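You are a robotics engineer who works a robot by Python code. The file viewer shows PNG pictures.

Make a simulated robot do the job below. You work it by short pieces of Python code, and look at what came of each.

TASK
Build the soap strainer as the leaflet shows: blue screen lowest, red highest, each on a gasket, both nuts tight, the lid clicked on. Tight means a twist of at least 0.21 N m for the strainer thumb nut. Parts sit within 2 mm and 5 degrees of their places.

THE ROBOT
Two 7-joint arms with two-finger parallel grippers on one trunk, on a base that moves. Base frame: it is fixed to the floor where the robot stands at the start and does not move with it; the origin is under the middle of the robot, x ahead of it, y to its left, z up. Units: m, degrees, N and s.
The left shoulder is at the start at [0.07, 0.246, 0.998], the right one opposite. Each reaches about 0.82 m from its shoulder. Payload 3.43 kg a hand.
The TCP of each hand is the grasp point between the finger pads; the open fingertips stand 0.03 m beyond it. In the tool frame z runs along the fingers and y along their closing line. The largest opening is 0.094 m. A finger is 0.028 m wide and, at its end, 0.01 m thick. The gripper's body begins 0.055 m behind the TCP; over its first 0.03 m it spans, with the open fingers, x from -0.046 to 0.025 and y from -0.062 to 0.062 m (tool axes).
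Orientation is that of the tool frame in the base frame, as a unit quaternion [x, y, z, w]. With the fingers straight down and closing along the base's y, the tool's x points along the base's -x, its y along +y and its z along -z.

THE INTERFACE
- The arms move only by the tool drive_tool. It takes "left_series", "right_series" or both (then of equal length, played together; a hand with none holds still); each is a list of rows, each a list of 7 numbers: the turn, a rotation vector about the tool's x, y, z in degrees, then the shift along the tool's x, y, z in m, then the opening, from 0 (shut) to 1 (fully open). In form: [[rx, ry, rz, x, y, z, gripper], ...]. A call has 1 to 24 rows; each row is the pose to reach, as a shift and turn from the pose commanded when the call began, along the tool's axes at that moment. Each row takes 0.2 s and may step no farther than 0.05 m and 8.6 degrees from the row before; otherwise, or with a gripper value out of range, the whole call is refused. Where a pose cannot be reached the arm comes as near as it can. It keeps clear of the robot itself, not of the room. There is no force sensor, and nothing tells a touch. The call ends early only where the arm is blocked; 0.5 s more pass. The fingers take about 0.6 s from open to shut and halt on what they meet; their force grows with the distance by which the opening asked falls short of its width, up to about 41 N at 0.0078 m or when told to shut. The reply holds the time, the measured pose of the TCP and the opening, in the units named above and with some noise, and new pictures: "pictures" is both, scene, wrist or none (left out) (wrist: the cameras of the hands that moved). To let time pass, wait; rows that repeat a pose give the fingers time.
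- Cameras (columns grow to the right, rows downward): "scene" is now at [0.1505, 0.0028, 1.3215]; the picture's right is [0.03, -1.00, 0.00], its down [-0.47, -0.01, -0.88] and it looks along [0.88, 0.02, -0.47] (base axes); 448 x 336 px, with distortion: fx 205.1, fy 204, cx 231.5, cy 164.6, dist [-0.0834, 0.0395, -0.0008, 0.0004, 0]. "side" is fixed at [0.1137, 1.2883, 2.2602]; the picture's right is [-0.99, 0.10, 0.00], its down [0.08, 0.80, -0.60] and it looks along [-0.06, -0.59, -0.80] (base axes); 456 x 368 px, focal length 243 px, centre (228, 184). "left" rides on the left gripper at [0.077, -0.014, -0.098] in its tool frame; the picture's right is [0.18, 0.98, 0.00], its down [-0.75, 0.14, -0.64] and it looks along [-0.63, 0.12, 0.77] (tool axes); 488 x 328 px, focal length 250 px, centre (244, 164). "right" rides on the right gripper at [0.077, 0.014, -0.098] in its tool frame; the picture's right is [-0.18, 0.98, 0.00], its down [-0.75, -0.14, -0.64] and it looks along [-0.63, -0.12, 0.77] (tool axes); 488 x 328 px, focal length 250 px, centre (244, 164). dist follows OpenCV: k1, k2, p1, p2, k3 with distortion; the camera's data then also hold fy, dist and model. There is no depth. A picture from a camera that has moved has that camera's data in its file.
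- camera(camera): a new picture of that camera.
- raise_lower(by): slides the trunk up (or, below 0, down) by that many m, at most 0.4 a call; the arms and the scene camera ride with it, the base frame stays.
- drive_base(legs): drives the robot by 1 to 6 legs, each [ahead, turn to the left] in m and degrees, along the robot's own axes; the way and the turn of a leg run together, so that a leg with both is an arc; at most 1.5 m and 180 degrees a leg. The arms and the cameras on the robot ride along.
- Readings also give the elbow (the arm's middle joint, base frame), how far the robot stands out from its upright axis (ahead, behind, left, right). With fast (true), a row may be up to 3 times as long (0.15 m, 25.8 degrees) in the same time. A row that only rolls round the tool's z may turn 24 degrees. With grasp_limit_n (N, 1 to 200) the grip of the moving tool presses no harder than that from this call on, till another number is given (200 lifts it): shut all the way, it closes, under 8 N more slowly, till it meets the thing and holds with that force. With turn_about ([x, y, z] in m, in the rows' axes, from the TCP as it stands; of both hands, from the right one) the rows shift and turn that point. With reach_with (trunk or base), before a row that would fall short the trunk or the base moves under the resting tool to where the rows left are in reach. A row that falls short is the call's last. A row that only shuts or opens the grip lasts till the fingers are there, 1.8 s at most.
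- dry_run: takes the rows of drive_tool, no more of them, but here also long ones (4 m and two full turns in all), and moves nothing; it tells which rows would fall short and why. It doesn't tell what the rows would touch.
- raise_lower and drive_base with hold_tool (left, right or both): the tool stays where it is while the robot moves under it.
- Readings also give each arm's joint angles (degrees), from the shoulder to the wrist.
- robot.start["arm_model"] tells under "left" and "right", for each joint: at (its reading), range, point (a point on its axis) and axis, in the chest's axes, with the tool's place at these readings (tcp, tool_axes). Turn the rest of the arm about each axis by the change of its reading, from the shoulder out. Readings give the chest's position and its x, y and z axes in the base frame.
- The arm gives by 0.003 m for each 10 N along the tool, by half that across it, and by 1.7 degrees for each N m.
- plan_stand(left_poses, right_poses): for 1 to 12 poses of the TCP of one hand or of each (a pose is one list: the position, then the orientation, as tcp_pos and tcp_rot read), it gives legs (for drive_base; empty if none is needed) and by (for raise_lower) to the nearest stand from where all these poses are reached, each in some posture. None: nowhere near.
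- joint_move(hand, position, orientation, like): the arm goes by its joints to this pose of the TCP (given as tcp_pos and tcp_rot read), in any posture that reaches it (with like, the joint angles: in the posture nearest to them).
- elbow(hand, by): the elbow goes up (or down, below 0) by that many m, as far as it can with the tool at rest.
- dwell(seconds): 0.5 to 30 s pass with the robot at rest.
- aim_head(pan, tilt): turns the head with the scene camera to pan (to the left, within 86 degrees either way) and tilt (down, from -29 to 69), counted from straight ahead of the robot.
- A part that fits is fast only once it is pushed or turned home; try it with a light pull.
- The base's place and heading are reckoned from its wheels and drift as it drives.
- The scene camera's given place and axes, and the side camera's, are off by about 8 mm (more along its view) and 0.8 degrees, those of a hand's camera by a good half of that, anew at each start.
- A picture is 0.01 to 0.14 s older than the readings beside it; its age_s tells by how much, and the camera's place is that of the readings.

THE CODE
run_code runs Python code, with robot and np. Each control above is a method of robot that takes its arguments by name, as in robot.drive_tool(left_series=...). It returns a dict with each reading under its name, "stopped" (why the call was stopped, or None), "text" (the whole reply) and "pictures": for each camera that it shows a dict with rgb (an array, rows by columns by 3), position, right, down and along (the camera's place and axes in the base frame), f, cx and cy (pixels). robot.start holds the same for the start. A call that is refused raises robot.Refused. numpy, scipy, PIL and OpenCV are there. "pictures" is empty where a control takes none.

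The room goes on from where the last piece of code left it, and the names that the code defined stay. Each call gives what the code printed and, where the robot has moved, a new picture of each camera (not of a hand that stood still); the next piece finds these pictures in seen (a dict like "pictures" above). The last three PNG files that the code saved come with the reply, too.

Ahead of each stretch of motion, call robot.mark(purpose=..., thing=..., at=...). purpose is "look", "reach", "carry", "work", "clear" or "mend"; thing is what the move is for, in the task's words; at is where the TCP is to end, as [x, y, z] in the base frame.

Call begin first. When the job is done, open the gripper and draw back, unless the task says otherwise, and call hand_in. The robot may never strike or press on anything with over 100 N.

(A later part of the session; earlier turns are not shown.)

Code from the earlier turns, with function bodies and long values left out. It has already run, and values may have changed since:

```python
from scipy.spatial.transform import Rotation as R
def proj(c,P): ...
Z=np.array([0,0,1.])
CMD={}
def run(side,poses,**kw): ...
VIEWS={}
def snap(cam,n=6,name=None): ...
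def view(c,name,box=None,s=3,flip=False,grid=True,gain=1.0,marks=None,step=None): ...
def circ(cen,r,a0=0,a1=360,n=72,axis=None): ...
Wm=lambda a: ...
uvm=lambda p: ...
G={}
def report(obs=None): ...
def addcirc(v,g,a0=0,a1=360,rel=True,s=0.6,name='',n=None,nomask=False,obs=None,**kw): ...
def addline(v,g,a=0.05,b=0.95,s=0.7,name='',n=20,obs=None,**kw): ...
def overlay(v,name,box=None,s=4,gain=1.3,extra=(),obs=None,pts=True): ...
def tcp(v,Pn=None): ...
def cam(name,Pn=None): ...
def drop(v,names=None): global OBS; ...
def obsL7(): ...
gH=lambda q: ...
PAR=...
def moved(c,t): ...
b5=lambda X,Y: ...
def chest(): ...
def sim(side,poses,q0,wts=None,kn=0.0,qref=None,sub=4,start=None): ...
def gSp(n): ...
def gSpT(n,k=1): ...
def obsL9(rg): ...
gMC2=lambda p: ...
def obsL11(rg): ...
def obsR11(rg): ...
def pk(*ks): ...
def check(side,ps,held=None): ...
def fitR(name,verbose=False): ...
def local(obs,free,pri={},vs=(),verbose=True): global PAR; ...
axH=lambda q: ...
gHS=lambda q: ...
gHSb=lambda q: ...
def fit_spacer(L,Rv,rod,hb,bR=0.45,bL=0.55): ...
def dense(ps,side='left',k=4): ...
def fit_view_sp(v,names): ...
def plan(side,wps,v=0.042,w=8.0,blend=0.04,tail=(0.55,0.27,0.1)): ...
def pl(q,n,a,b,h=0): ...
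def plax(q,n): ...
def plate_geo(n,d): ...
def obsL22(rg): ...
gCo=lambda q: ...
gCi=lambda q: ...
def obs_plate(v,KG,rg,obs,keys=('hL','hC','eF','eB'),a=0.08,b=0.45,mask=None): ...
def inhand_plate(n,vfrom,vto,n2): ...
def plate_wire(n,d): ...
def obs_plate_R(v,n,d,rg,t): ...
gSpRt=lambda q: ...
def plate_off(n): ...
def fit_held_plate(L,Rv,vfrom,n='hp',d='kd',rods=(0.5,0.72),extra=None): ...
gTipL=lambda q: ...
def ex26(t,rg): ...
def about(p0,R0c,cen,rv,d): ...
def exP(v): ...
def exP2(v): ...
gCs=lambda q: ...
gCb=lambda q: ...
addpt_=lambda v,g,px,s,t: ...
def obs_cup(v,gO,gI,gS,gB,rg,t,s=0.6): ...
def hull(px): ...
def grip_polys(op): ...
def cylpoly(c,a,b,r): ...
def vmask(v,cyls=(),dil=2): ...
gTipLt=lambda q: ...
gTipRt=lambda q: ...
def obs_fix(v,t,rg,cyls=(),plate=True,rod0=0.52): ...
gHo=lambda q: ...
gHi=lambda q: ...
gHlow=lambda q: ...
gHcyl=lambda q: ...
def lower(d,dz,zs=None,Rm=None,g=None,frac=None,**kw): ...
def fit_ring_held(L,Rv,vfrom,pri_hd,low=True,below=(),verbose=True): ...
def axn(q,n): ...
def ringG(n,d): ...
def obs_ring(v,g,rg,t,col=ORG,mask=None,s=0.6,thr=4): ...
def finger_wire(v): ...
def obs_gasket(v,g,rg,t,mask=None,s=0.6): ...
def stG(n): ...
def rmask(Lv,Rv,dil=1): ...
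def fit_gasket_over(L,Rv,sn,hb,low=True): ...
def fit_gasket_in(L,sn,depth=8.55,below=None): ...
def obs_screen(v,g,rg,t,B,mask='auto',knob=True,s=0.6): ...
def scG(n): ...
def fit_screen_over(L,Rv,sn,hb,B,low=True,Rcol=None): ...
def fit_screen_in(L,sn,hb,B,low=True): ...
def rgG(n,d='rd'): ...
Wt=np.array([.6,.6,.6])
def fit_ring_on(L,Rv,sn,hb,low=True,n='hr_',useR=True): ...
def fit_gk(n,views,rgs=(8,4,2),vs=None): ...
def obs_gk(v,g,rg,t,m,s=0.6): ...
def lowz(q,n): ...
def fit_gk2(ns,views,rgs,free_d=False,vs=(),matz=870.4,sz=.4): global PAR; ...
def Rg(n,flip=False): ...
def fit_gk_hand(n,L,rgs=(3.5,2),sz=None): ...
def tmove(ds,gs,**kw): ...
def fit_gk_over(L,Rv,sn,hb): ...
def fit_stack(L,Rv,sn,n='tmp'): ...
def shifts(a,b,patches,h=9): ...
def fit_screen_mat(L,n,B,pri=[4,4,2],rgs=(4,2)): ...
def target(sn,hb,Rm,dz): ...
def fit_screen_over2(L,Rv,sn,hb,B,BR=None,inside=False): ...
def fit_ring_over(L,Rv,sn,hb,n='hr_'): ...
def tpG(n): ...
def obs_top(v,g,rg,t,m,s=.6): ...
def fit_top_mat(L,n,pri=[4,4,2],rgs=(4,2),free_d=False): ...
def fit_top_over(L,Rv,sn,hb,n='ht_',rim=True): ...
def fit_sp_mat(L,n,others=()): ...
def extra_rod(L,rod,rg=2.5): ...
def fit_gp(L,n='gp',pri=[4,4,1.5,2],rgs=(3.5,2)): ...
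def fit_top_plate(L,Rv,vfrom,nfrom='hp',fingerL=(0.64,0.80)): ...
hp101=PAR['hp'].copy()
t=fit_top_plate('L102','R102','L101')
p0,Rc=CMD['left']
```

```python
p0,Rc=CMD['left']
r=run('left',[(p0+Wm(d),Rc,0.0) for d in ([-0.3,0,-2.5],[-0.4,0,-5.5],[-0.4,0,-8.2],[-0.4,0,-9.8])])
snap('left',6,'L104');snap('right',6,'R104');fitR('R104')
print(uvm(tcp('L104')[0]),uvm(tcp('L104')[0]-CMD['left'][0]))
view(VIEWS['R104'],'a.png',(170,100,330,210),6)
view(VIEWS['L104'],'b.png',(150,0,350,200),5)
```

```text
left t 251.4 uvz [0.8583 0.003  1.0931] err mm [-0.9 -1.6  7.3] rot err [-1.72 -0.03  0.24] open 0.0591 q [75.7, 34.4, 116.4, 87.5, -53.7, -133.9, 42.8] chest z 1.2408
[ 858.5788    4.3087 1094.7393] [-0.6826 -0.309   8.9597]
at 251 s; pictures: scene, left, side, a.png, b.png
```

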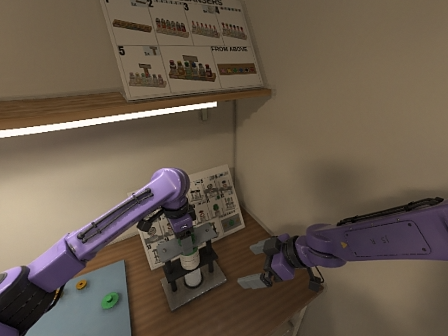

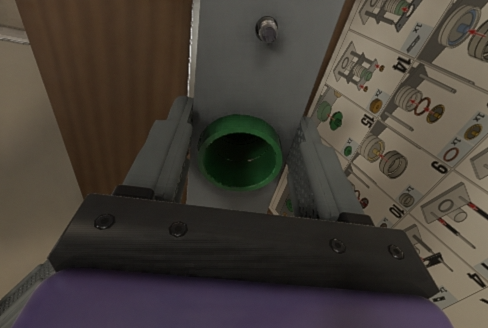

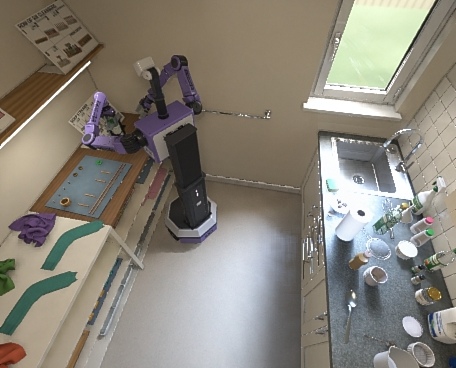

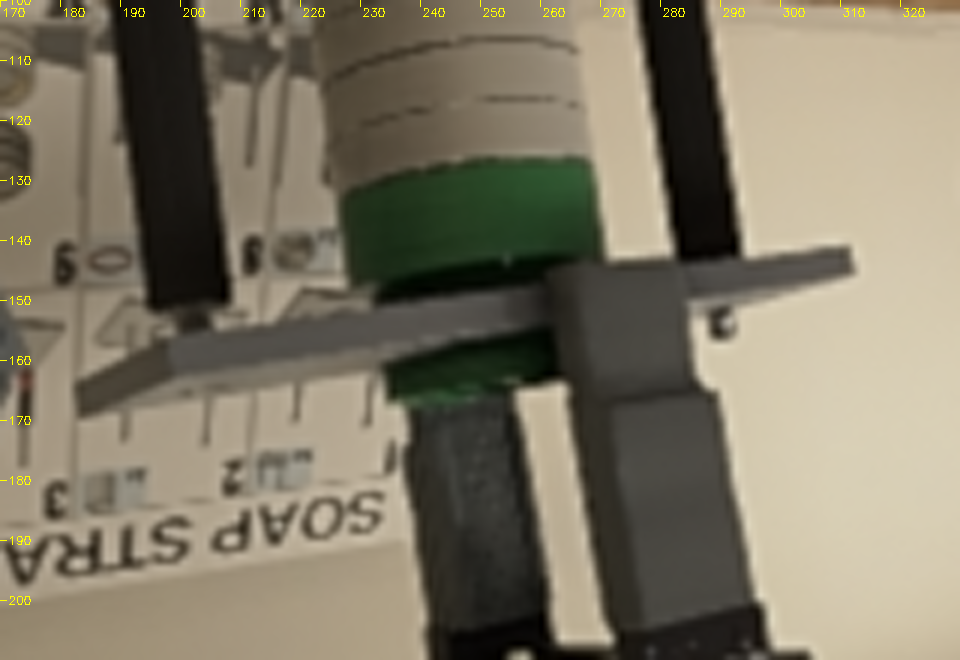

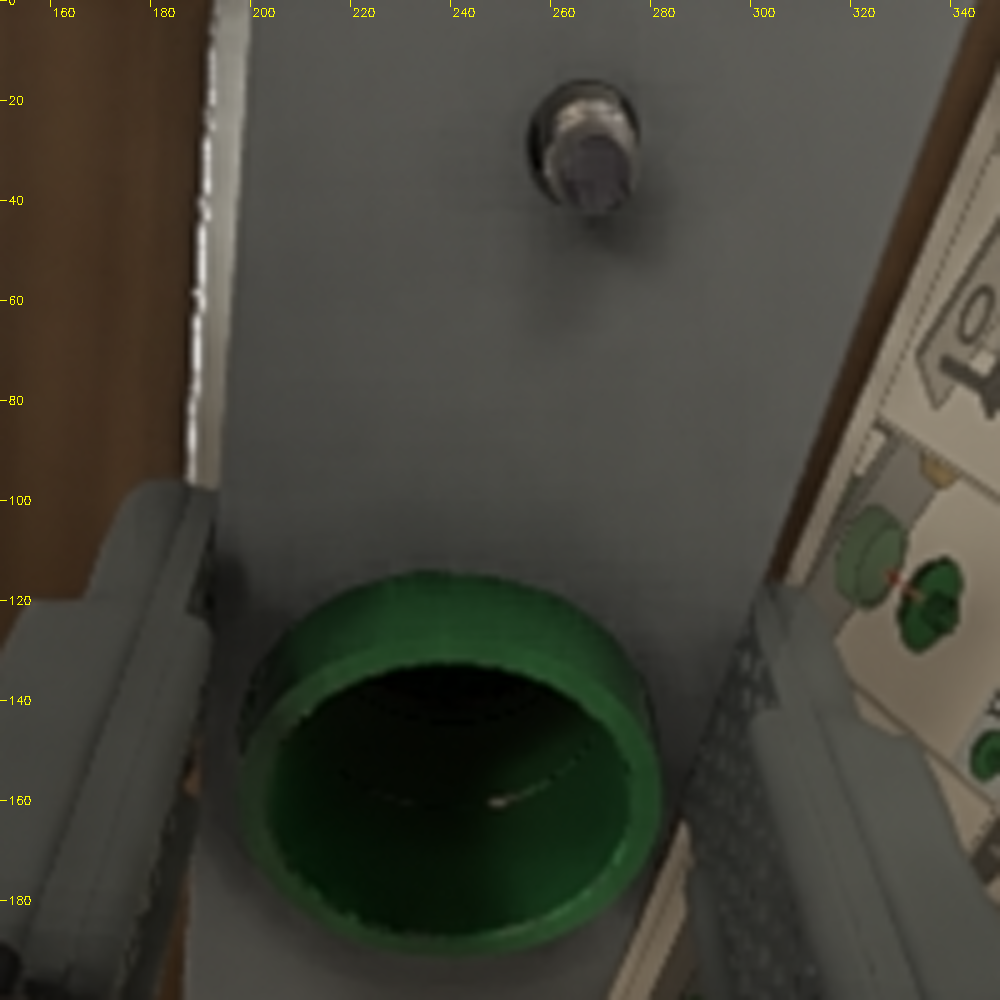

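```python
def fit_plate_low(L,Rv,vfrom):
    inhand_plate('hp',vfrom,L,'hp');h0=PAR['hp'].copy();HG=plate_geo('hp','pd');n='hp';d='pd'
    a=lambda q:q[d][0];b=lambda q:q[d][1];th_=lambda q:q[d][4]
    for rg in(2.5,1.6):
        t=[];c=cam(L);m=vmask(L)
        addcirc(L,HG['hL'],-100,100,rng=rg,mask=None,name='hL',obs=t,col=Wt,n=14)
        addline(L,HG['eB'],0.02,0.33,rng=rg,mask=m,name='eB',obs=t);addline(L,HG['eF'],0.05,0.33,rng=rg,mask=m,name='eF',obs=t)
        addline(L,lambda q:(G['pFL'](q),G['pFR'](q)),0.02,0.98,rng=rg,mask=lambda px:m(px)&(px[:,1]<95),obs=t,name='baseF',n=40,s=1.5)
        addline(Rv,lambda q:(pl(q,n,a(q),-b(q),0),pl(q,n,a(q),-b(q),-th_(q))),0.3,0.7,rng=rg,obs=t,n=4,name='cBR',s=0.5)
        addline(Rv,lambda q:(pl(q,n,-a(q),b(q),0),pl(q,n,-a(q),b(q),-th_(q))),0.3,0.7,rng=rg,obs=t,n=4,name='cFL',s=0.5)
        addline(Rv,lambda q:(pl(q,n,-a(q),-b(q),0),pl(q,n,-a(q),-b(q),-th_(q))),0.3,0.7,rng=rg,obs=t,n=4,name='cFR',s=1,thr=2)
        addline(Rv,lambda q:(pl(q,n,-a(q),-b(q),-th_(q)),pl(q,n,-a(q),b(q),-th_(q))),0.12,0.28,rng=rg,obs=t,n=12,name='botF')
        addline(Rv,lambda q:(pl(q,n,-a(q),-b(q),-th_(q)),pl(q,n,-a(q),b(q),-th_(q))),0.84,0.97,rng=rg,obs=t,n=8,name='botF')
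        addline(Rv,lambda q:(pl(q,n,-a(q),-b(q),-th_(q)),pl(q,n,a(q),-b(q),-th_(q))),0.1,0.9,rng=rg,obs=t,n=8,name='botR')
        local(t,['hp'],{'hp':(h0,[3,3,3,.5,.5,.3])},vs=[L],verbose=rg<2)
    report(t);plate_off('hp');return t
t=fit_plate_low('L103','R103','L102');hp103=PAR['hp'].copy()
t=fit_plate_low('L104','R104','L103');hp104=PAR['hp'].copy()
overlay('R104','a.png',(170,125,250,185),12,1.3,obs=t)
view(VIEWS['R101'],'b.png',(170,125,250,185),12,gain=1.5)
view(VIEWS['R101'],'c.png',(260,120,340,180),12,gain=1.5)
```

```text
n 122 rms 0.24 med 0.15
  hp [ 861.06   -7.89 1078.44    2.75   -0.41   -1.55] +- [0.38 0.29 0.2  0.21 0.15 0.26]
  dL103 [ 0.26 -0.22  0.05  0.01  0.04  0.03] +- [0.44 0.33 0.32 0.09 0.08 0.09]
L103 circ hL (13, np.float64(-0.12), np.float64(0.2)) | L103 line eB (18, np.float64(-0.03), np.float64(0.12)) | L103 line eF (17, np.float64(-0.03), np.float64(0.16)) | L103 line baseF (22, np.float64(0.17), np.float64(0.23)) | R103 line cBR (4, np.float64(-0.07), np.float64(0.06)) | R103 line cFL (4, np.float64(0.04), np.float64(0.04)) | R103 line cFR (4, np.float64(0.29), np.float64(0.12)) | R103 line botF (12, np.float64(-0.01), np.float64(0.08)) | R103 line botF (8, np.float64(-0.04), np.float64(0.11)) | R103 line botR (8, np.float64(-0.02), np.float64(0.18)) | 
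hole-tip L [ 1.07  0.4  -6.95] R [ 1.67  0.43 -5.98]
n 124 rms 0.57 med 0.18
  hp [ 860.49   -8.32 1073.45    3.13   -3.08   -1.59] +- [0.43 0.31 0.22 0.2  0.16 0.27]
  dL104 [ 0.67  0.32 -0.16 -0.01  0.05  0.04] +- [0.55 0.34 0.33 0.09 0.09 0.1 ]
L104 circ hL (14, np.float64(-0.15), np.float64(0.28)) | L104 line eB (19, np.float64(0.05), np.float64(0.15)) | L104 line eF (17, np.float64(-0.02), np.float64(0.12)) | L104 line baseF (22, np.float64(0.1), np.float64(0.21)) | R104 line cBR (4, np.float64(-0.05), np.float64(0.04)) | R104 line cFL (4, np.float64(-0.12), np.float64(0.04)) | R104 line cFR (4, np.float64(0.18), np.float64(0.08)) | R104 line botF (12, np.float64(-0.41), np.float64(0.92)) | R104 line botF (8, np.float64(0.11), np.float64(0.1)) | R104 line botR (8, np.float64(-0.18), np.float64(0.15)) | 
hole-tip L [  0.17  -0.41 -15.1 ] R [ 1.47 -0.15 -7.79]
at 251 s; pictures: a.png, b.png, c.png
```

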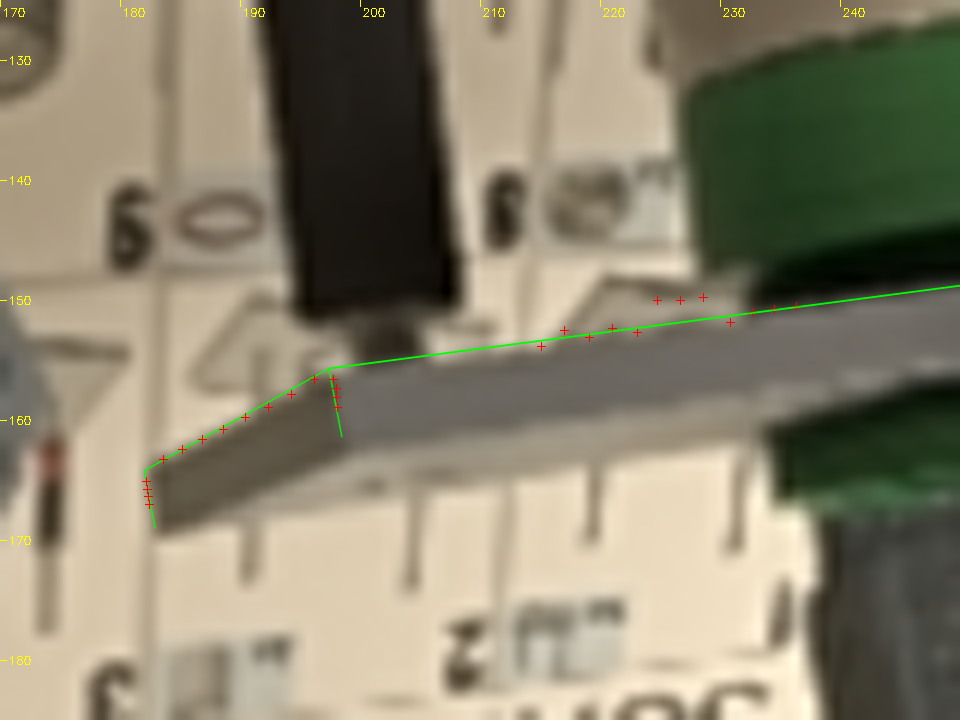

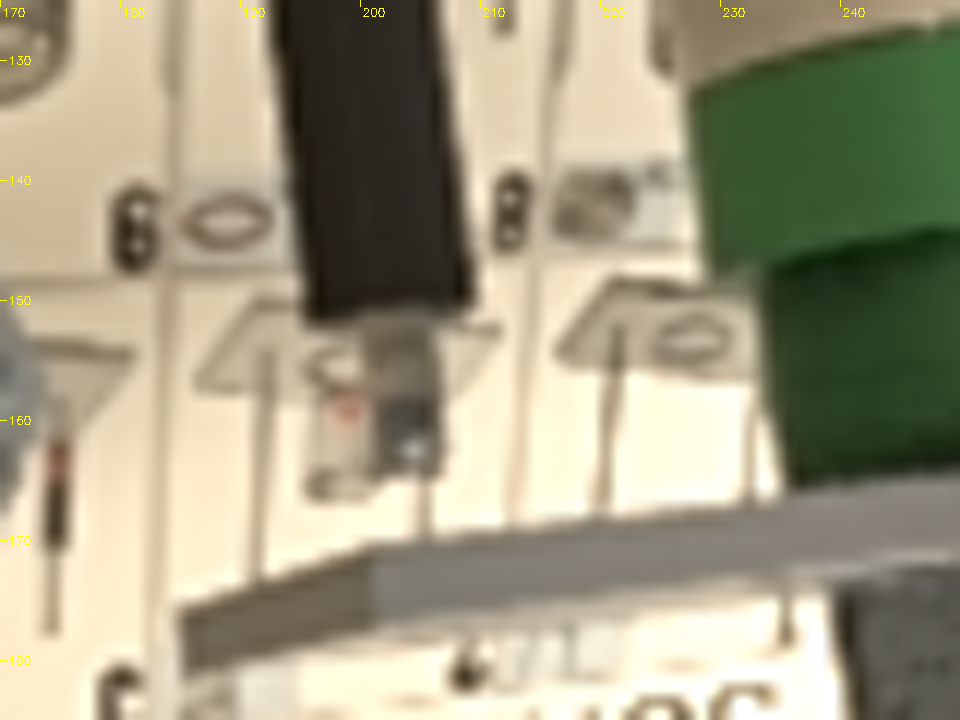

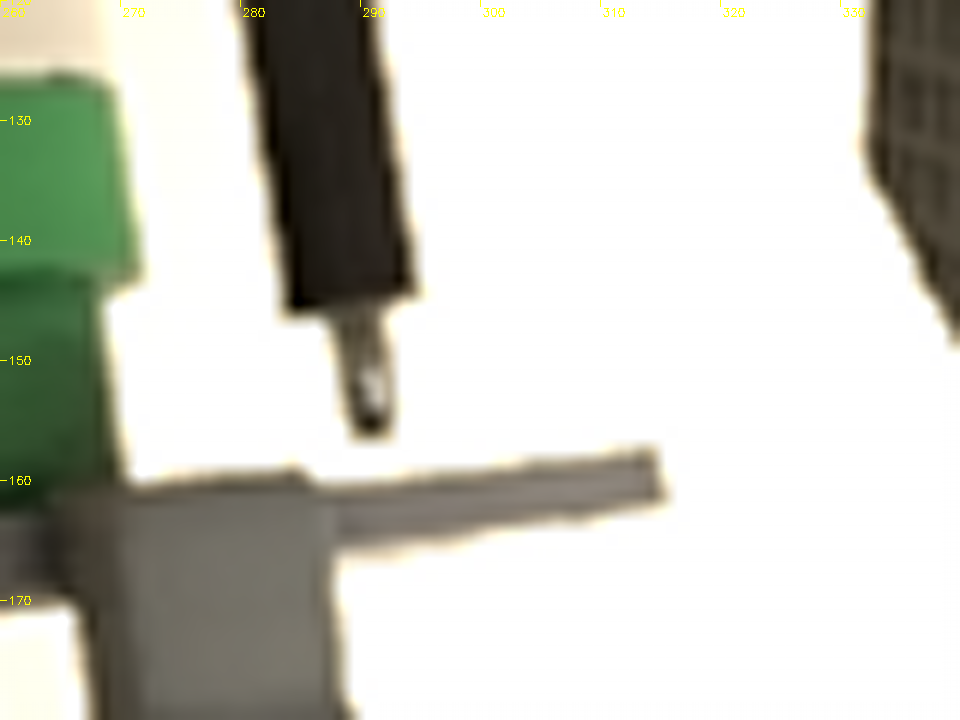

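```python
p0,Rc=CMD['left'];cen=p0+Rc@np.array([-13.1,0.3,22.2])/1000
robot.mark(purpose='mend',thing='grey plate',at=list(map(float,p0)))
ps=[]
for f,dz in((0.3,3.0),(0.8,5.5),(1,6.0),(1,5.2)):
    p,Rm=about(p0,Rc,cen,Z*np.radians(-0.4*f),Wm([-0.4*f,0,dz]));ps.append((p,Rm,0.0))
r=run('left',ps)
snap('left',6,'L105');snap('right',6,'R105');fitR('R105')
print(uvm(tcp('L105')[0]),uvm(tcp('L105')[0]-CMD['left'][0]))
t=fit_plate_low('L105','R105','L104')
view(VIEWS['R105'],'a.png',(170,100,330,210),6)
view(VIEWS['L105'],'b.png',(150,0,350,200),5)
```

```text
left t 252.5 uvz [0.8585 0.003  1.0933] err mm [-0.4 -1.6  2.3] rot err [-0.27 -0.21  0.16] open 0.0591 q [76.9, 34.1, 114.9, 86.8, -52.1, -135.1, 43.2] chest z 1.2409
[ 858.9768    4.588  1094.6067] [ 0.0242 -0.036   3.6271]
n 122 rms 0.45 med 0.22
  hp [ 860.48   -7.33 1073.34    2.61   -1.79   -1.45] +- [0.41 0.31 0.22 0.21 0.17 0.27]
  dL105 [ 0.52  0.2  -0.52 -0.    0.05  0.04] +- [0.52 0.34 0.37 0.09 0.09 0.1 ]
L105 circ hL (14, np.float64(-0.24), np.float64(0.38)) | L105 line eB (19, np.float64(0.01), np.float64(0.1)) | L105 line eF (17, np.float64(-0.12), np.float64(0.16)) | L105 line baseF (22, np.float64(0.18), np.float64(0.26)) | R105 line cBR (4, np.float64(-0.16), np.float64(0.07)) | R105 line cFL (4, np.float64(-0.01), np.float64(0.03)) | R105 line cFR (4, np.float64(0.49), np.float64(0.12)) | R105 line botF (10, np.float64(-0.31), np.float64(0.55)) | R105 line botF (8, np.float64(0.2), np.float64(0.1)) | R105 line botR (8, np.float64(-0.2), np.float64(0.16)) | 
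hole-tip L [  0.7    0.8  -13.68] R [ 0.87  0.87 -9.44]
at 253 s; pictures: scene, side, a.png, b.png
```

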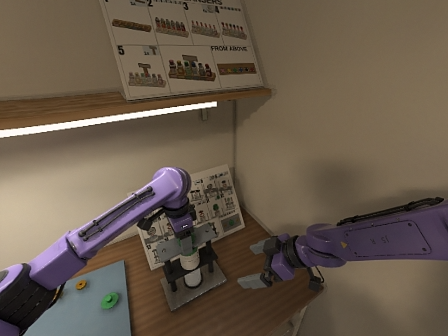

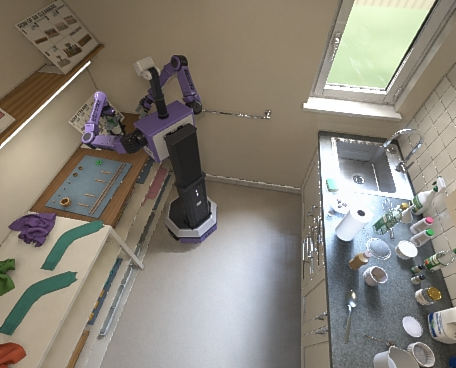

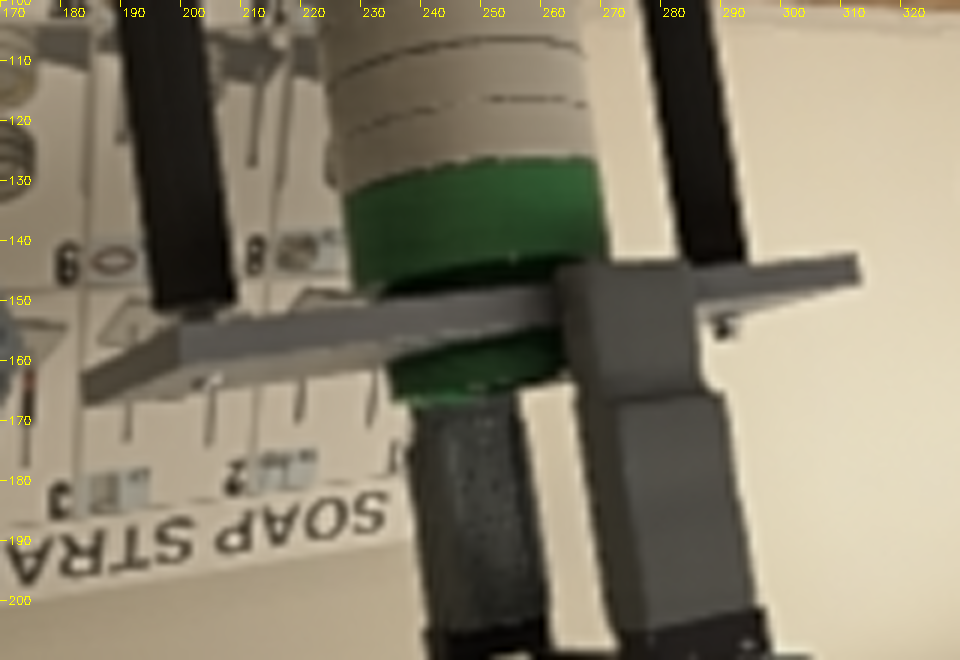

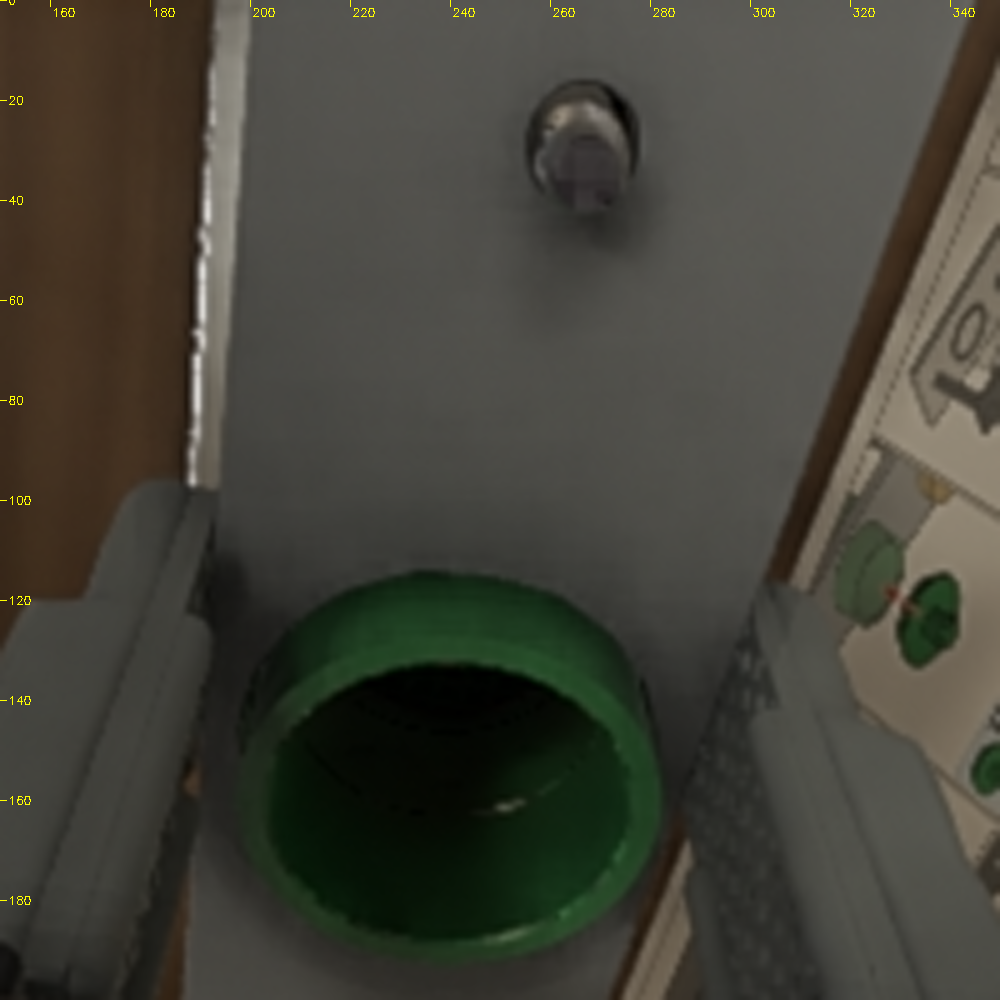

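```python
p0,Rc=CMD['left'];cen=p0+Rc@np.array([-13.1,0.3,22.2])/1000
robot.mark(purpose='carry',thing='grey plate',at=list(map(float,p0-Z*0.005)))
U_=Wm([1,0,0])*1000
ps=[]
for f,dz in((0.4,1.5),(0.8,3.3),(1,4.9)):
    p,Rm=about(p0,Rc,cen,U_*np.radians(1.4*f),Wm([-0.2*f,-0.2*f,-dz]));ps.append((p,Rm,0.0))
r=run('left',ps)
snap('left',6,'L106');snap('right',6,'R106');fitR('R106')
print(uvm(tcp('L106')[0]),uvm(tcp('L106')[0]-CMD['left'][0]))
t=fit_plate_low('L106','R106','L105')
view(VIEWS['R106'],'a.png',(170,100,330,210),6)
view(VIEWS['L106'],'b.png',(150,0,350,200),5)
```

```text
left t 253.6 uvz [0.8582 0.0022 1.0907] err mm [-0.6 -1.7  4.3] rot err [-0.07  0.09  0.07] open 0.0591 q [77.6, 33.3, 113.5, 85.6, -51.1, -136.0, 43.7] chest z 1.241
[ 859.0166    3.196  1092.1222] [ 0.2639 -0.6817  5.7298]
n 124 rms 0.33 med 0.17
  hp [ 859.9    -8.01 1069.73    2.46   -0.3    -1.04] +- [0.36 0.29 0.21 0.2  0.16 0.27]
  dL106 [ 0.18 -0.25 -0.15  0.02  0.01  0.01] +- [0.41 0.34 0.33 0.09 0.07 0.09]
L106 circ hL (14, np.float64(-0.19), np.float64(0.34)) | L106 line eB (19, np.float64(0.0), np.float64(0.09)) | L106 line eF (17, np.float64(-0.01), np.float64(0.13)) | L106 line baseF (22, np.float64(0.01), np.float64(0.27)) | R106 line cBR (4, np.float64(0.15), np.float64(0.02)) | R106 line cFL (4, np.float64(-0.14), np.float64(0.05)) | R106 line cFR (4, np.float64(0.33), np.float64(0.12)) | R106 line botF (12, np.float64(0.08), np.float64(0.24)) | R106 line botF (8, np.float64(-0.0), np.float64(0.1)) | R106 line botR (8, np.float64(0.19), np.float64(0.35)) | 
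hole-tip L [  0.2    0.31 -15.53] R [  0.12   0.31 -14.82]
at 254 s; pictures: scene, left, side, a.png, b.png
```

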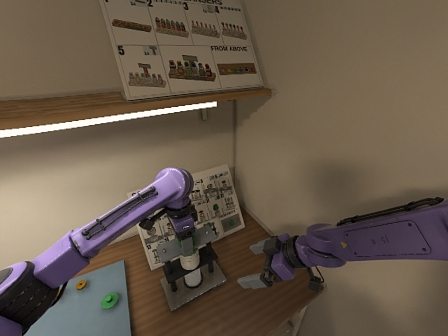

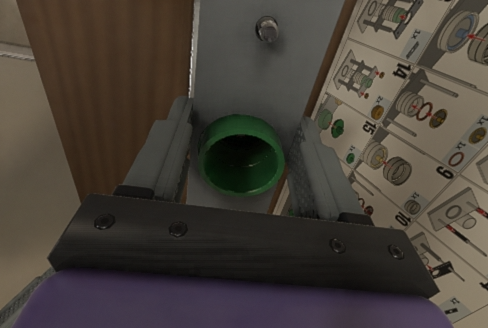

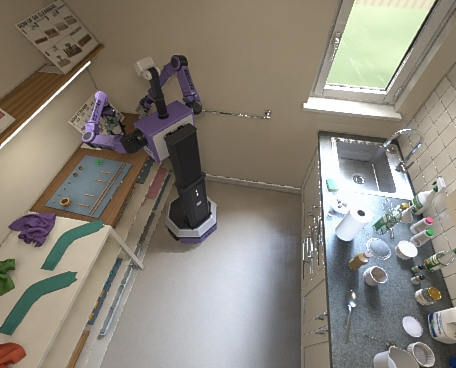

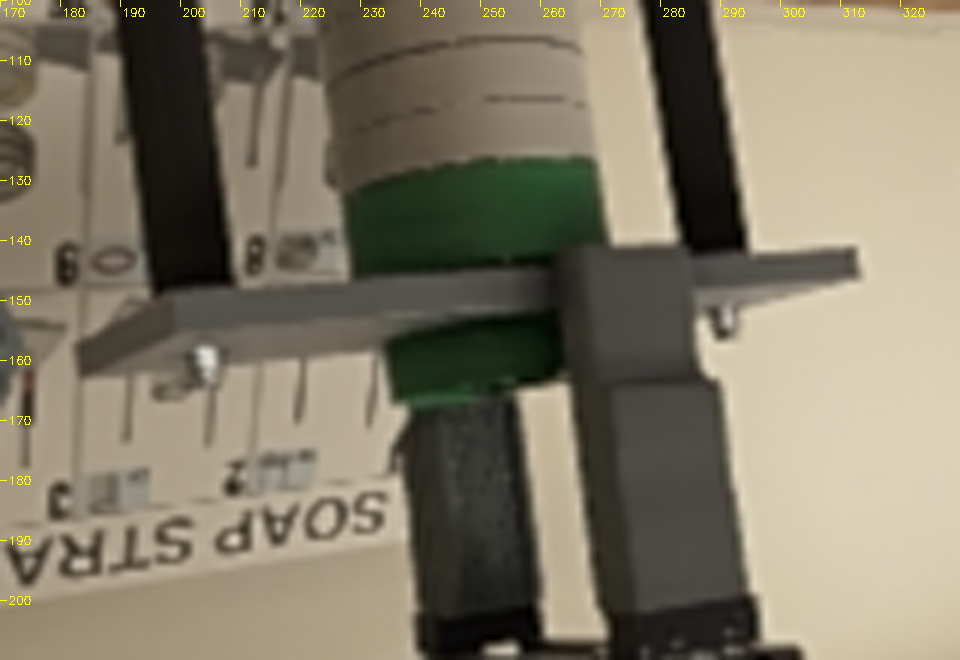

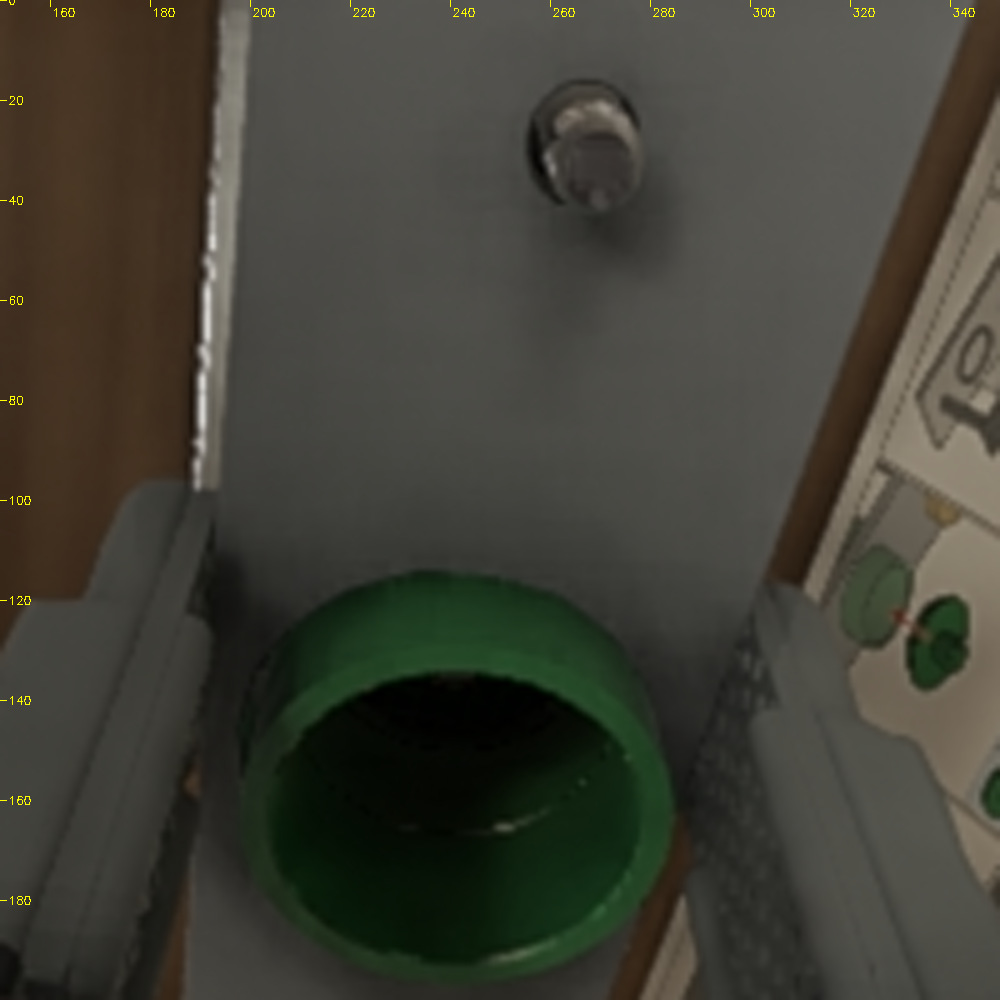

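```python
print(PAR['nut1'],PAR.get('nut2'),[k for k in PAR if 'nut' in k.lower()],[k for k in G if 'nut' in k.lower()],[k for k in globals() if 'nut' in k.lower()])
from PIL import Image,ImageDraw
def crops(views,P,half=26,s=6,file='a.png',gain=1.3,cols=4):
    ims=[]
    for v in views:
        c=cam(v);x,y=proj(c,P[None])[0]
        im=Image.fromarray(np.clip(c['rgb']*gain,0,255).astype(np.uint8)).crop((int(x)-half,int(y)-half,int(x)+half,int(y)+half)).resize((2*half*s,2*half*s),Image.BICUBIC)
        ImageDraw.Draw(im).text((3,3),'%s %d,%d d%.0f'%(v,int(x),int(y),np.linalg.norm(P-c['position'])*1000),fill=(255,255,0));ims.append(im)
    n=len(ims);W=2*half*s;out=Image.new('RGB',(W*cols,W*((n+cols-1)//cols)))
    for i,im in enumerate(ims): out.paste(im,(W*(i%cols),W*(i//cols)))
    out.save(file)
def best(P,n=12):
    L=[]
    for v,c in VIEWS.items():
        if c.get('cam')!='left': continue
        try: c=cam(v)
        except Exception: continue
        if np.dot(P-c['position'],c['along'])<0.02: continue
        x,y=proj(c,P[None])[0]
        if 20<x<468 and 15<y<190: L.append((np.linalg.norm(P-c['position']),v))
    return [v for d,v in sorted(L)[:n]]
N1=Wm([1017,335,880]);N2=Wm([1018,399,880])
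print(best(N1),best(N2))
crops(best(N1),N1,30,5,'a.png');crops(best(N2),N2,30,5,'b.png')
```

```text
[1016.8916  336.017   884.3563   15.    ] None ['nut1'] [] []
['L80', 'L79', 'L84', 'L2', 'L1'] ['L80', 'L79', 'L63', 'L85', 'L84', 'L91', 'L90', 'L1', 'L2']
at 254 s; pictures: a.png, b.png
```

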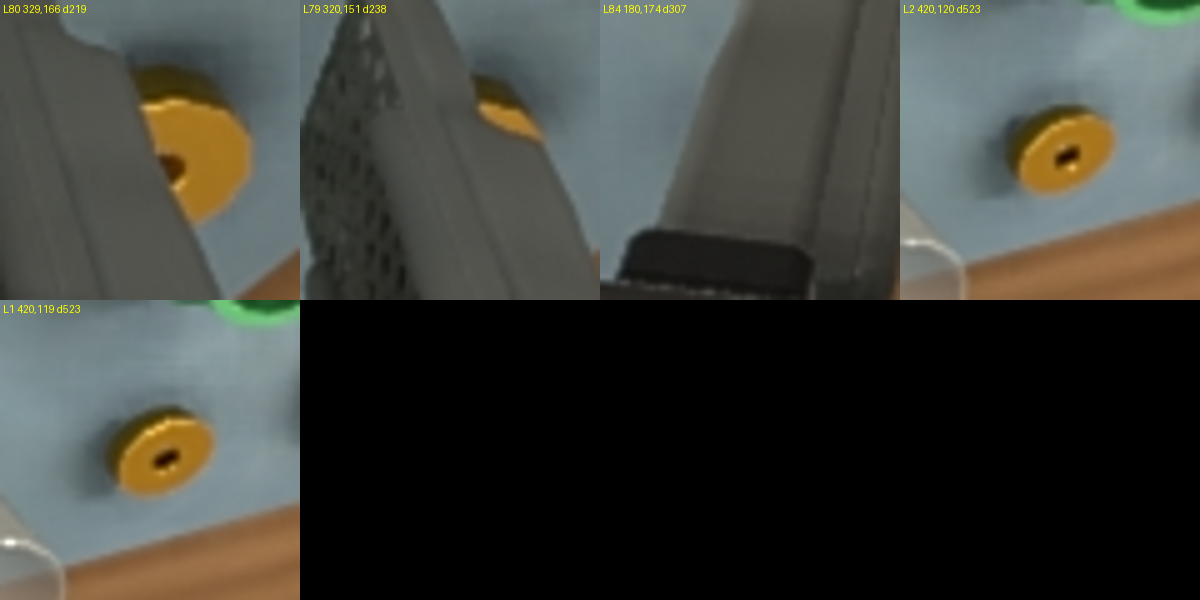

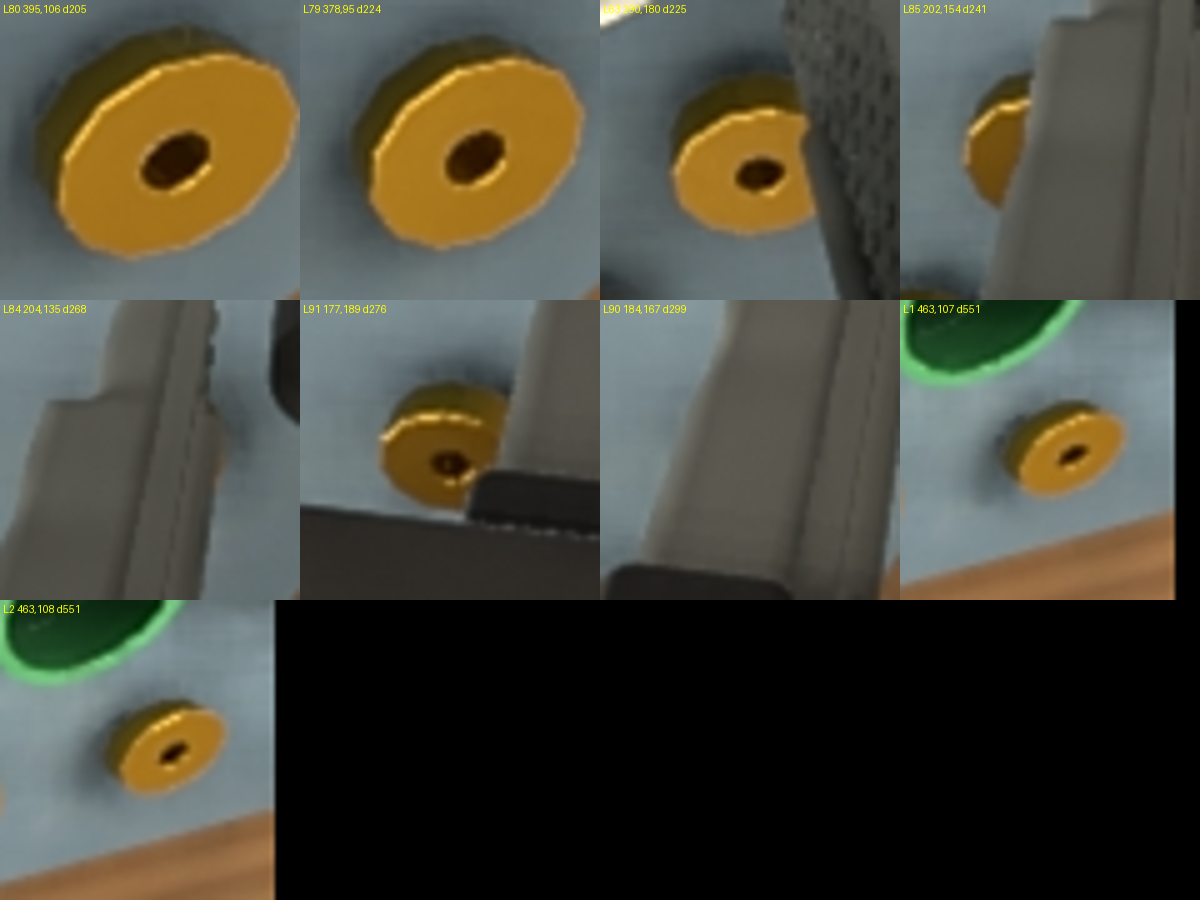

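```python
view(VIEWS['L102'],'a.png',(300,20,420,160),8,gain=1.5)
```

```text
at 254 s; pictures: a.png
```

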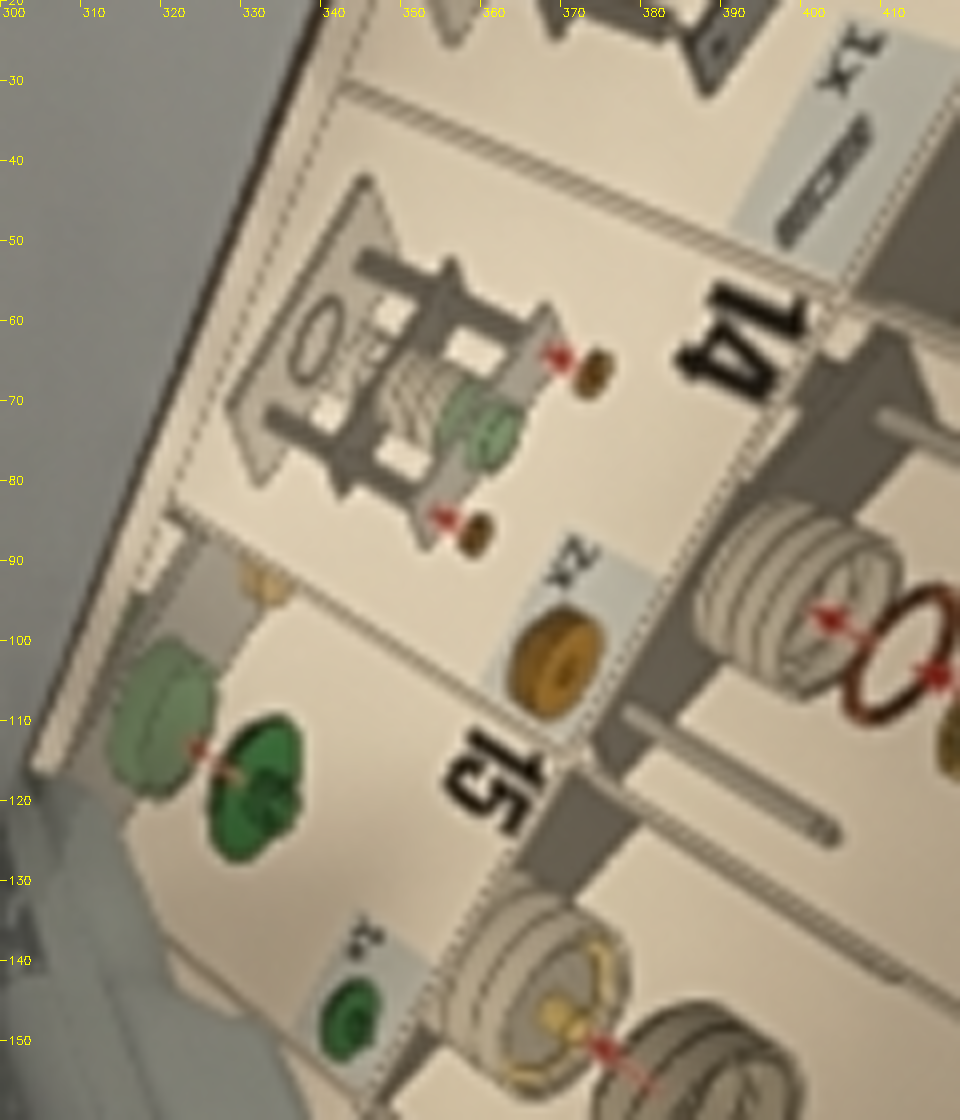

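```python
PAR['nd']=np.array([15.3,13.5,3.8])  # corner radius, height, hole radius
PAR['n1']=np.array([1017,335.5,884.,0.]);PAR['n2']=np.array([1018,399,884.,0.])
def nax(q,n):
    x=q[n]
    return R.from_euler('xyz',[x[4],x[5],0],degrees=True).as_matrix() if len(x)>4 else np.eye(3)
def npt(q,n,a,r,dz=0):
    x=q[n];a=np.radians(a+x[3]);return Wm(x[:3]+nax(q,n)@np.array([r*np.cos(a),r*np.sin(a),dz]))
def nside(n,k,bot=0): return lambda q:(npt(q,n,30*k-15,q['nd'][0],-bot*q['nd'][1]),npt(q,n,30*k+15,q['nd'][0],-bot*q['nd'][1]))
def nhole(n): return lambda q:(npt(q,n,0,0),q['nd'][2]/1000,npt(q,n,0,0,1000)-npt(q,n,0,0))
def nut_wire(n): return [np.array([npt(PAR,n,30*k-15,PAR['nd'][0],-b*PAR['nd'][1]) for k in range(13)]) for b in(0,1)]+[circ(*nhole(n)(PAR)[:2])]
ims=[]
for v,n in(('L80','n2'),('L79','n2'),('L63','n2'),('L80','n1')):
    c=cam(v);x,y=proj(c,npt(PAR,n,0,0)[None])[0].astype(int)
    overlay(v,'t.png',(x-32,y-32,x+32,y+32),8,1.3,extra=nut_wire(n),obs=[]);ims.append(np.array(Image.open('t.png').convert('RGB')))
Image.fromarray(np.vstack([np.hstack(ims[:2]),np.hstack(ims[2:])])).save('a.png')
```

```text
at 254 s; pictures: t.png, a.png
```

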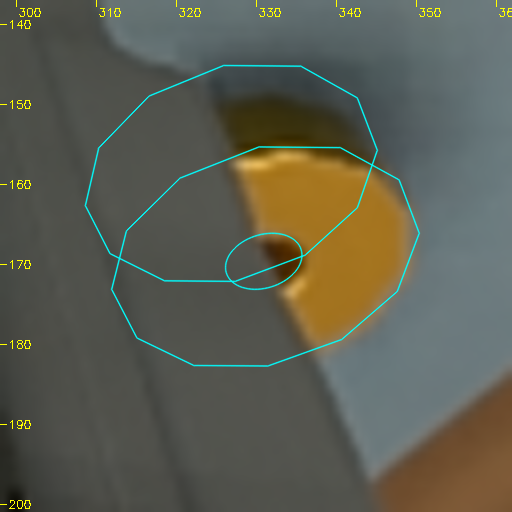

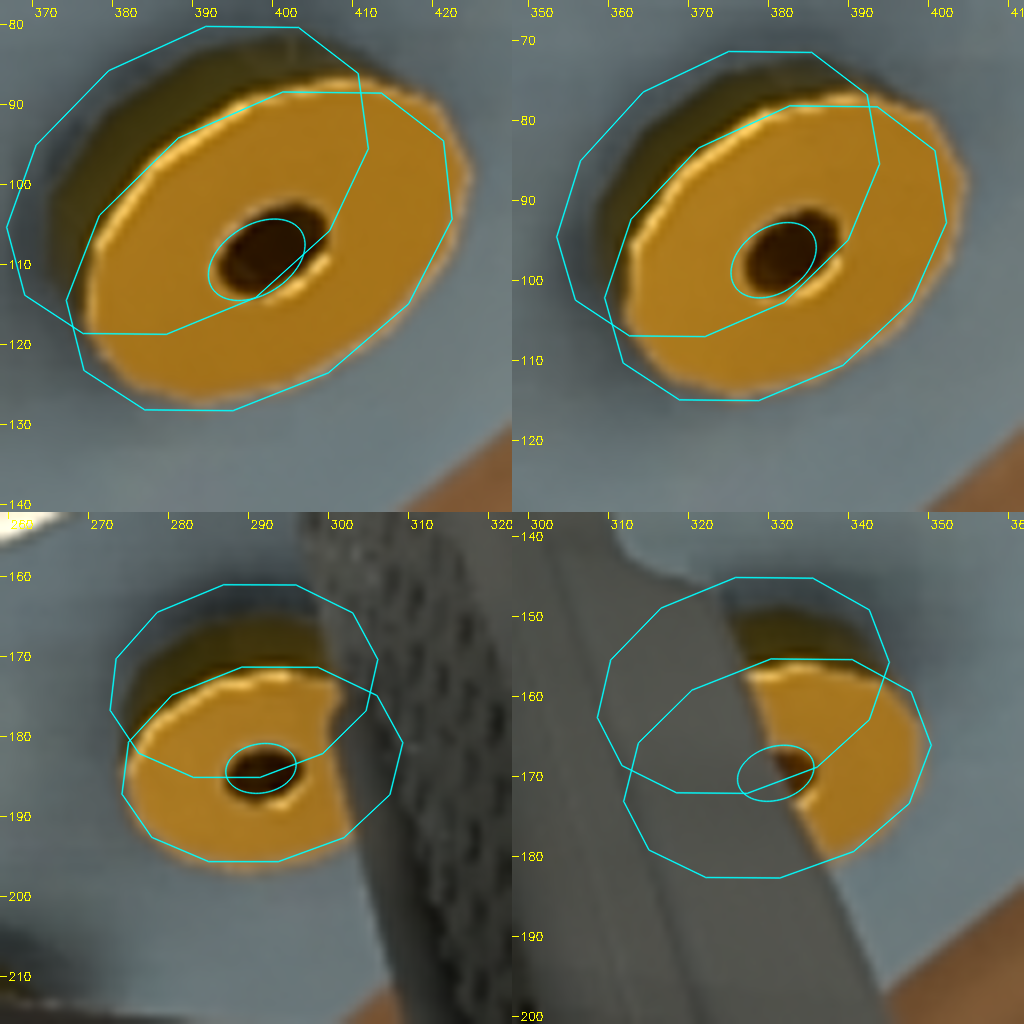

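```python
def ntop(n): return lambda q:(npt(q,n,0,0),q['nd'][0]*0.977/1000,npt(q,n,0,0,1000)-npt(q,n,0,0))
def nbot(n): return lambda q:(npt(q,n,0,0,-q['nd'][1]),q['nd'][0]*0.977/1000,npt(q,n,0,0,1000)-npt(q,n,0,0))
PAR['nd']=np.array([15.2,9.5,3.9]);PAR['n2']=np.array([1019,399.5,883.,0.]);PAR['n1']=np.array([1017,335.5,883.,0.])
def nut_obs(v,n,rg,t,bot=True,m=None):
    m=m or vmask(v)
    addcirc(v,ntop(n),0,360,rng=rg,mask=m,obs=t,name='top',col=(-1,-.5,.3),n=72,thr=6)
    addcirc(v,nhole(n),-70,70,rng=rg,mask=m,obs=t,name='hole',col=(1,.6,0),n=10,thr=6)
    addcirc(v,nhole(n),110,250,rng=rg,mask=m,obs=t,name='hole',col=(1,.6,0),n=10,thr=6)
    if bot: addcirc(v,nbot(n),-60,60,rng=rg,mask=m,obs=t,name='bot',col=(0,.3,1),n=20,thr=2)
for rg in(3.5,2.5,1.5):
    t=[]
    for v,n in(('L80','n2'),('L79','n2'),('L63','n2'),('L80','n1'),('L1','n1'),('L1','n2'),('L91','n2')): nut_obs(v,n,rg,t)
    local(t,['n1','n2','nd'],{'n1':([1017,335,883,0],[5,5,5,1]),'n2':([1018,399,883,0],[5,5,5,1])},verbose=rg<2)
report(t)
def nshow(L,file='a.png',half=32,s=8,obs=()):
    ims=[]
    for v,n in L:
        c=cam(v);x,y=proj(c,npt(PAR,n,0,0)[None])[0].astype(int)
        overlay(v,file,(x-half,y-half,x+half,y+half),s,1.3,extra=nut_wire(n),obs=obs);ims.append(np.array(Image.open(file).convert('RGB')))
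    Image.fromarray(np.vstack([np.hstack(ims[:2]),np.hstack(ims[2:])]) if len(ims)==4 else np.hstack(ims)).save(file)
nshow((('L80','n2'),('L79','n2'),('L63','n2'),('L80','n1')),obs=t)
```

```text
n 593 rms 0.65 med 0.48
  nd [15.25  8.7   3.88] +- [0.04 0.15 0.07]
  n1 [1015.68  335.58  886.46   -0.  ] +- [0.21 0.1  0.22 1.  ]
  n2 [1016.92  400.52  886.2     0.  ] +- [0.1  0.05 0.12 1.  ]
L80 circ top (72, np.float64(0.09), np.float64(0.48)) | L80 circ hole (10, np.float64(-0.6), np.float64(0.18)) | L80 circ hole (10, np.float64(0.25), np.float64(0.3)) | L80 circ bot (20, np.float64(-0.39), np.float64(0.35)) | L79 circ top (72, np.float64(-0.0), np.float64(0.37)) | L79 circ hole (10, np.float64(0.04), np.float64(0.24)) | L79 circ hole (10, np.float64(-0.36), np.float64(0.2)) | L79 circ bot (20, np.float64(0.15), np.float64(0.31)) | L63 circ top (42, np.float64(-0.12), np.float64(0.39)) | L63 circ hole (10, np.float64(0.52), np.float64(0.18)) | L63 circ hole (10, np.float64(-0.46), np.float64(0.2)) | L63 circ bot (13, np.float64(0.53), np.float64(0.23)) | L80 circ top (21, np.float64(0.16), np.float64(0.28)) | L80 circ bot (5, np.float64(-0.36), np.float64(0.15)) | L1 circ top (72, np.float64(-0.25), np.float64(0.29)) | L1 circ hole (10, np.float64(0.33), np.float64(0.19)) | L1 circ hole (10, np.float64(0.18), np.float64(0.11)) | L1 circ bot (20, np.float64(0.12), np.float64(0.13)) | L1 circ top (72, np.float64(-0.19), np.float64(0.21)) | L1 circ hole (10, np.float64(0.26), np.float64(0.08)) | L1 circ hole (10, np.float64(0.22), np.float64(0.22)) | L1 circ bot (17, np.float64(0.02), np.float64(0.23)) | L91 circ top (20, np.float64(0.07), np.float64(0.32)) | L91 circ hole (5, np.float64(0.15), np.float64(0.24)) | L91 circ hole (4, np.float64(0.67), np.float64(0.1)) | L91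 circ bot (10, np.float64(0.06), np.float64(0.45)) |
at 254 s; pictures: a.png
```

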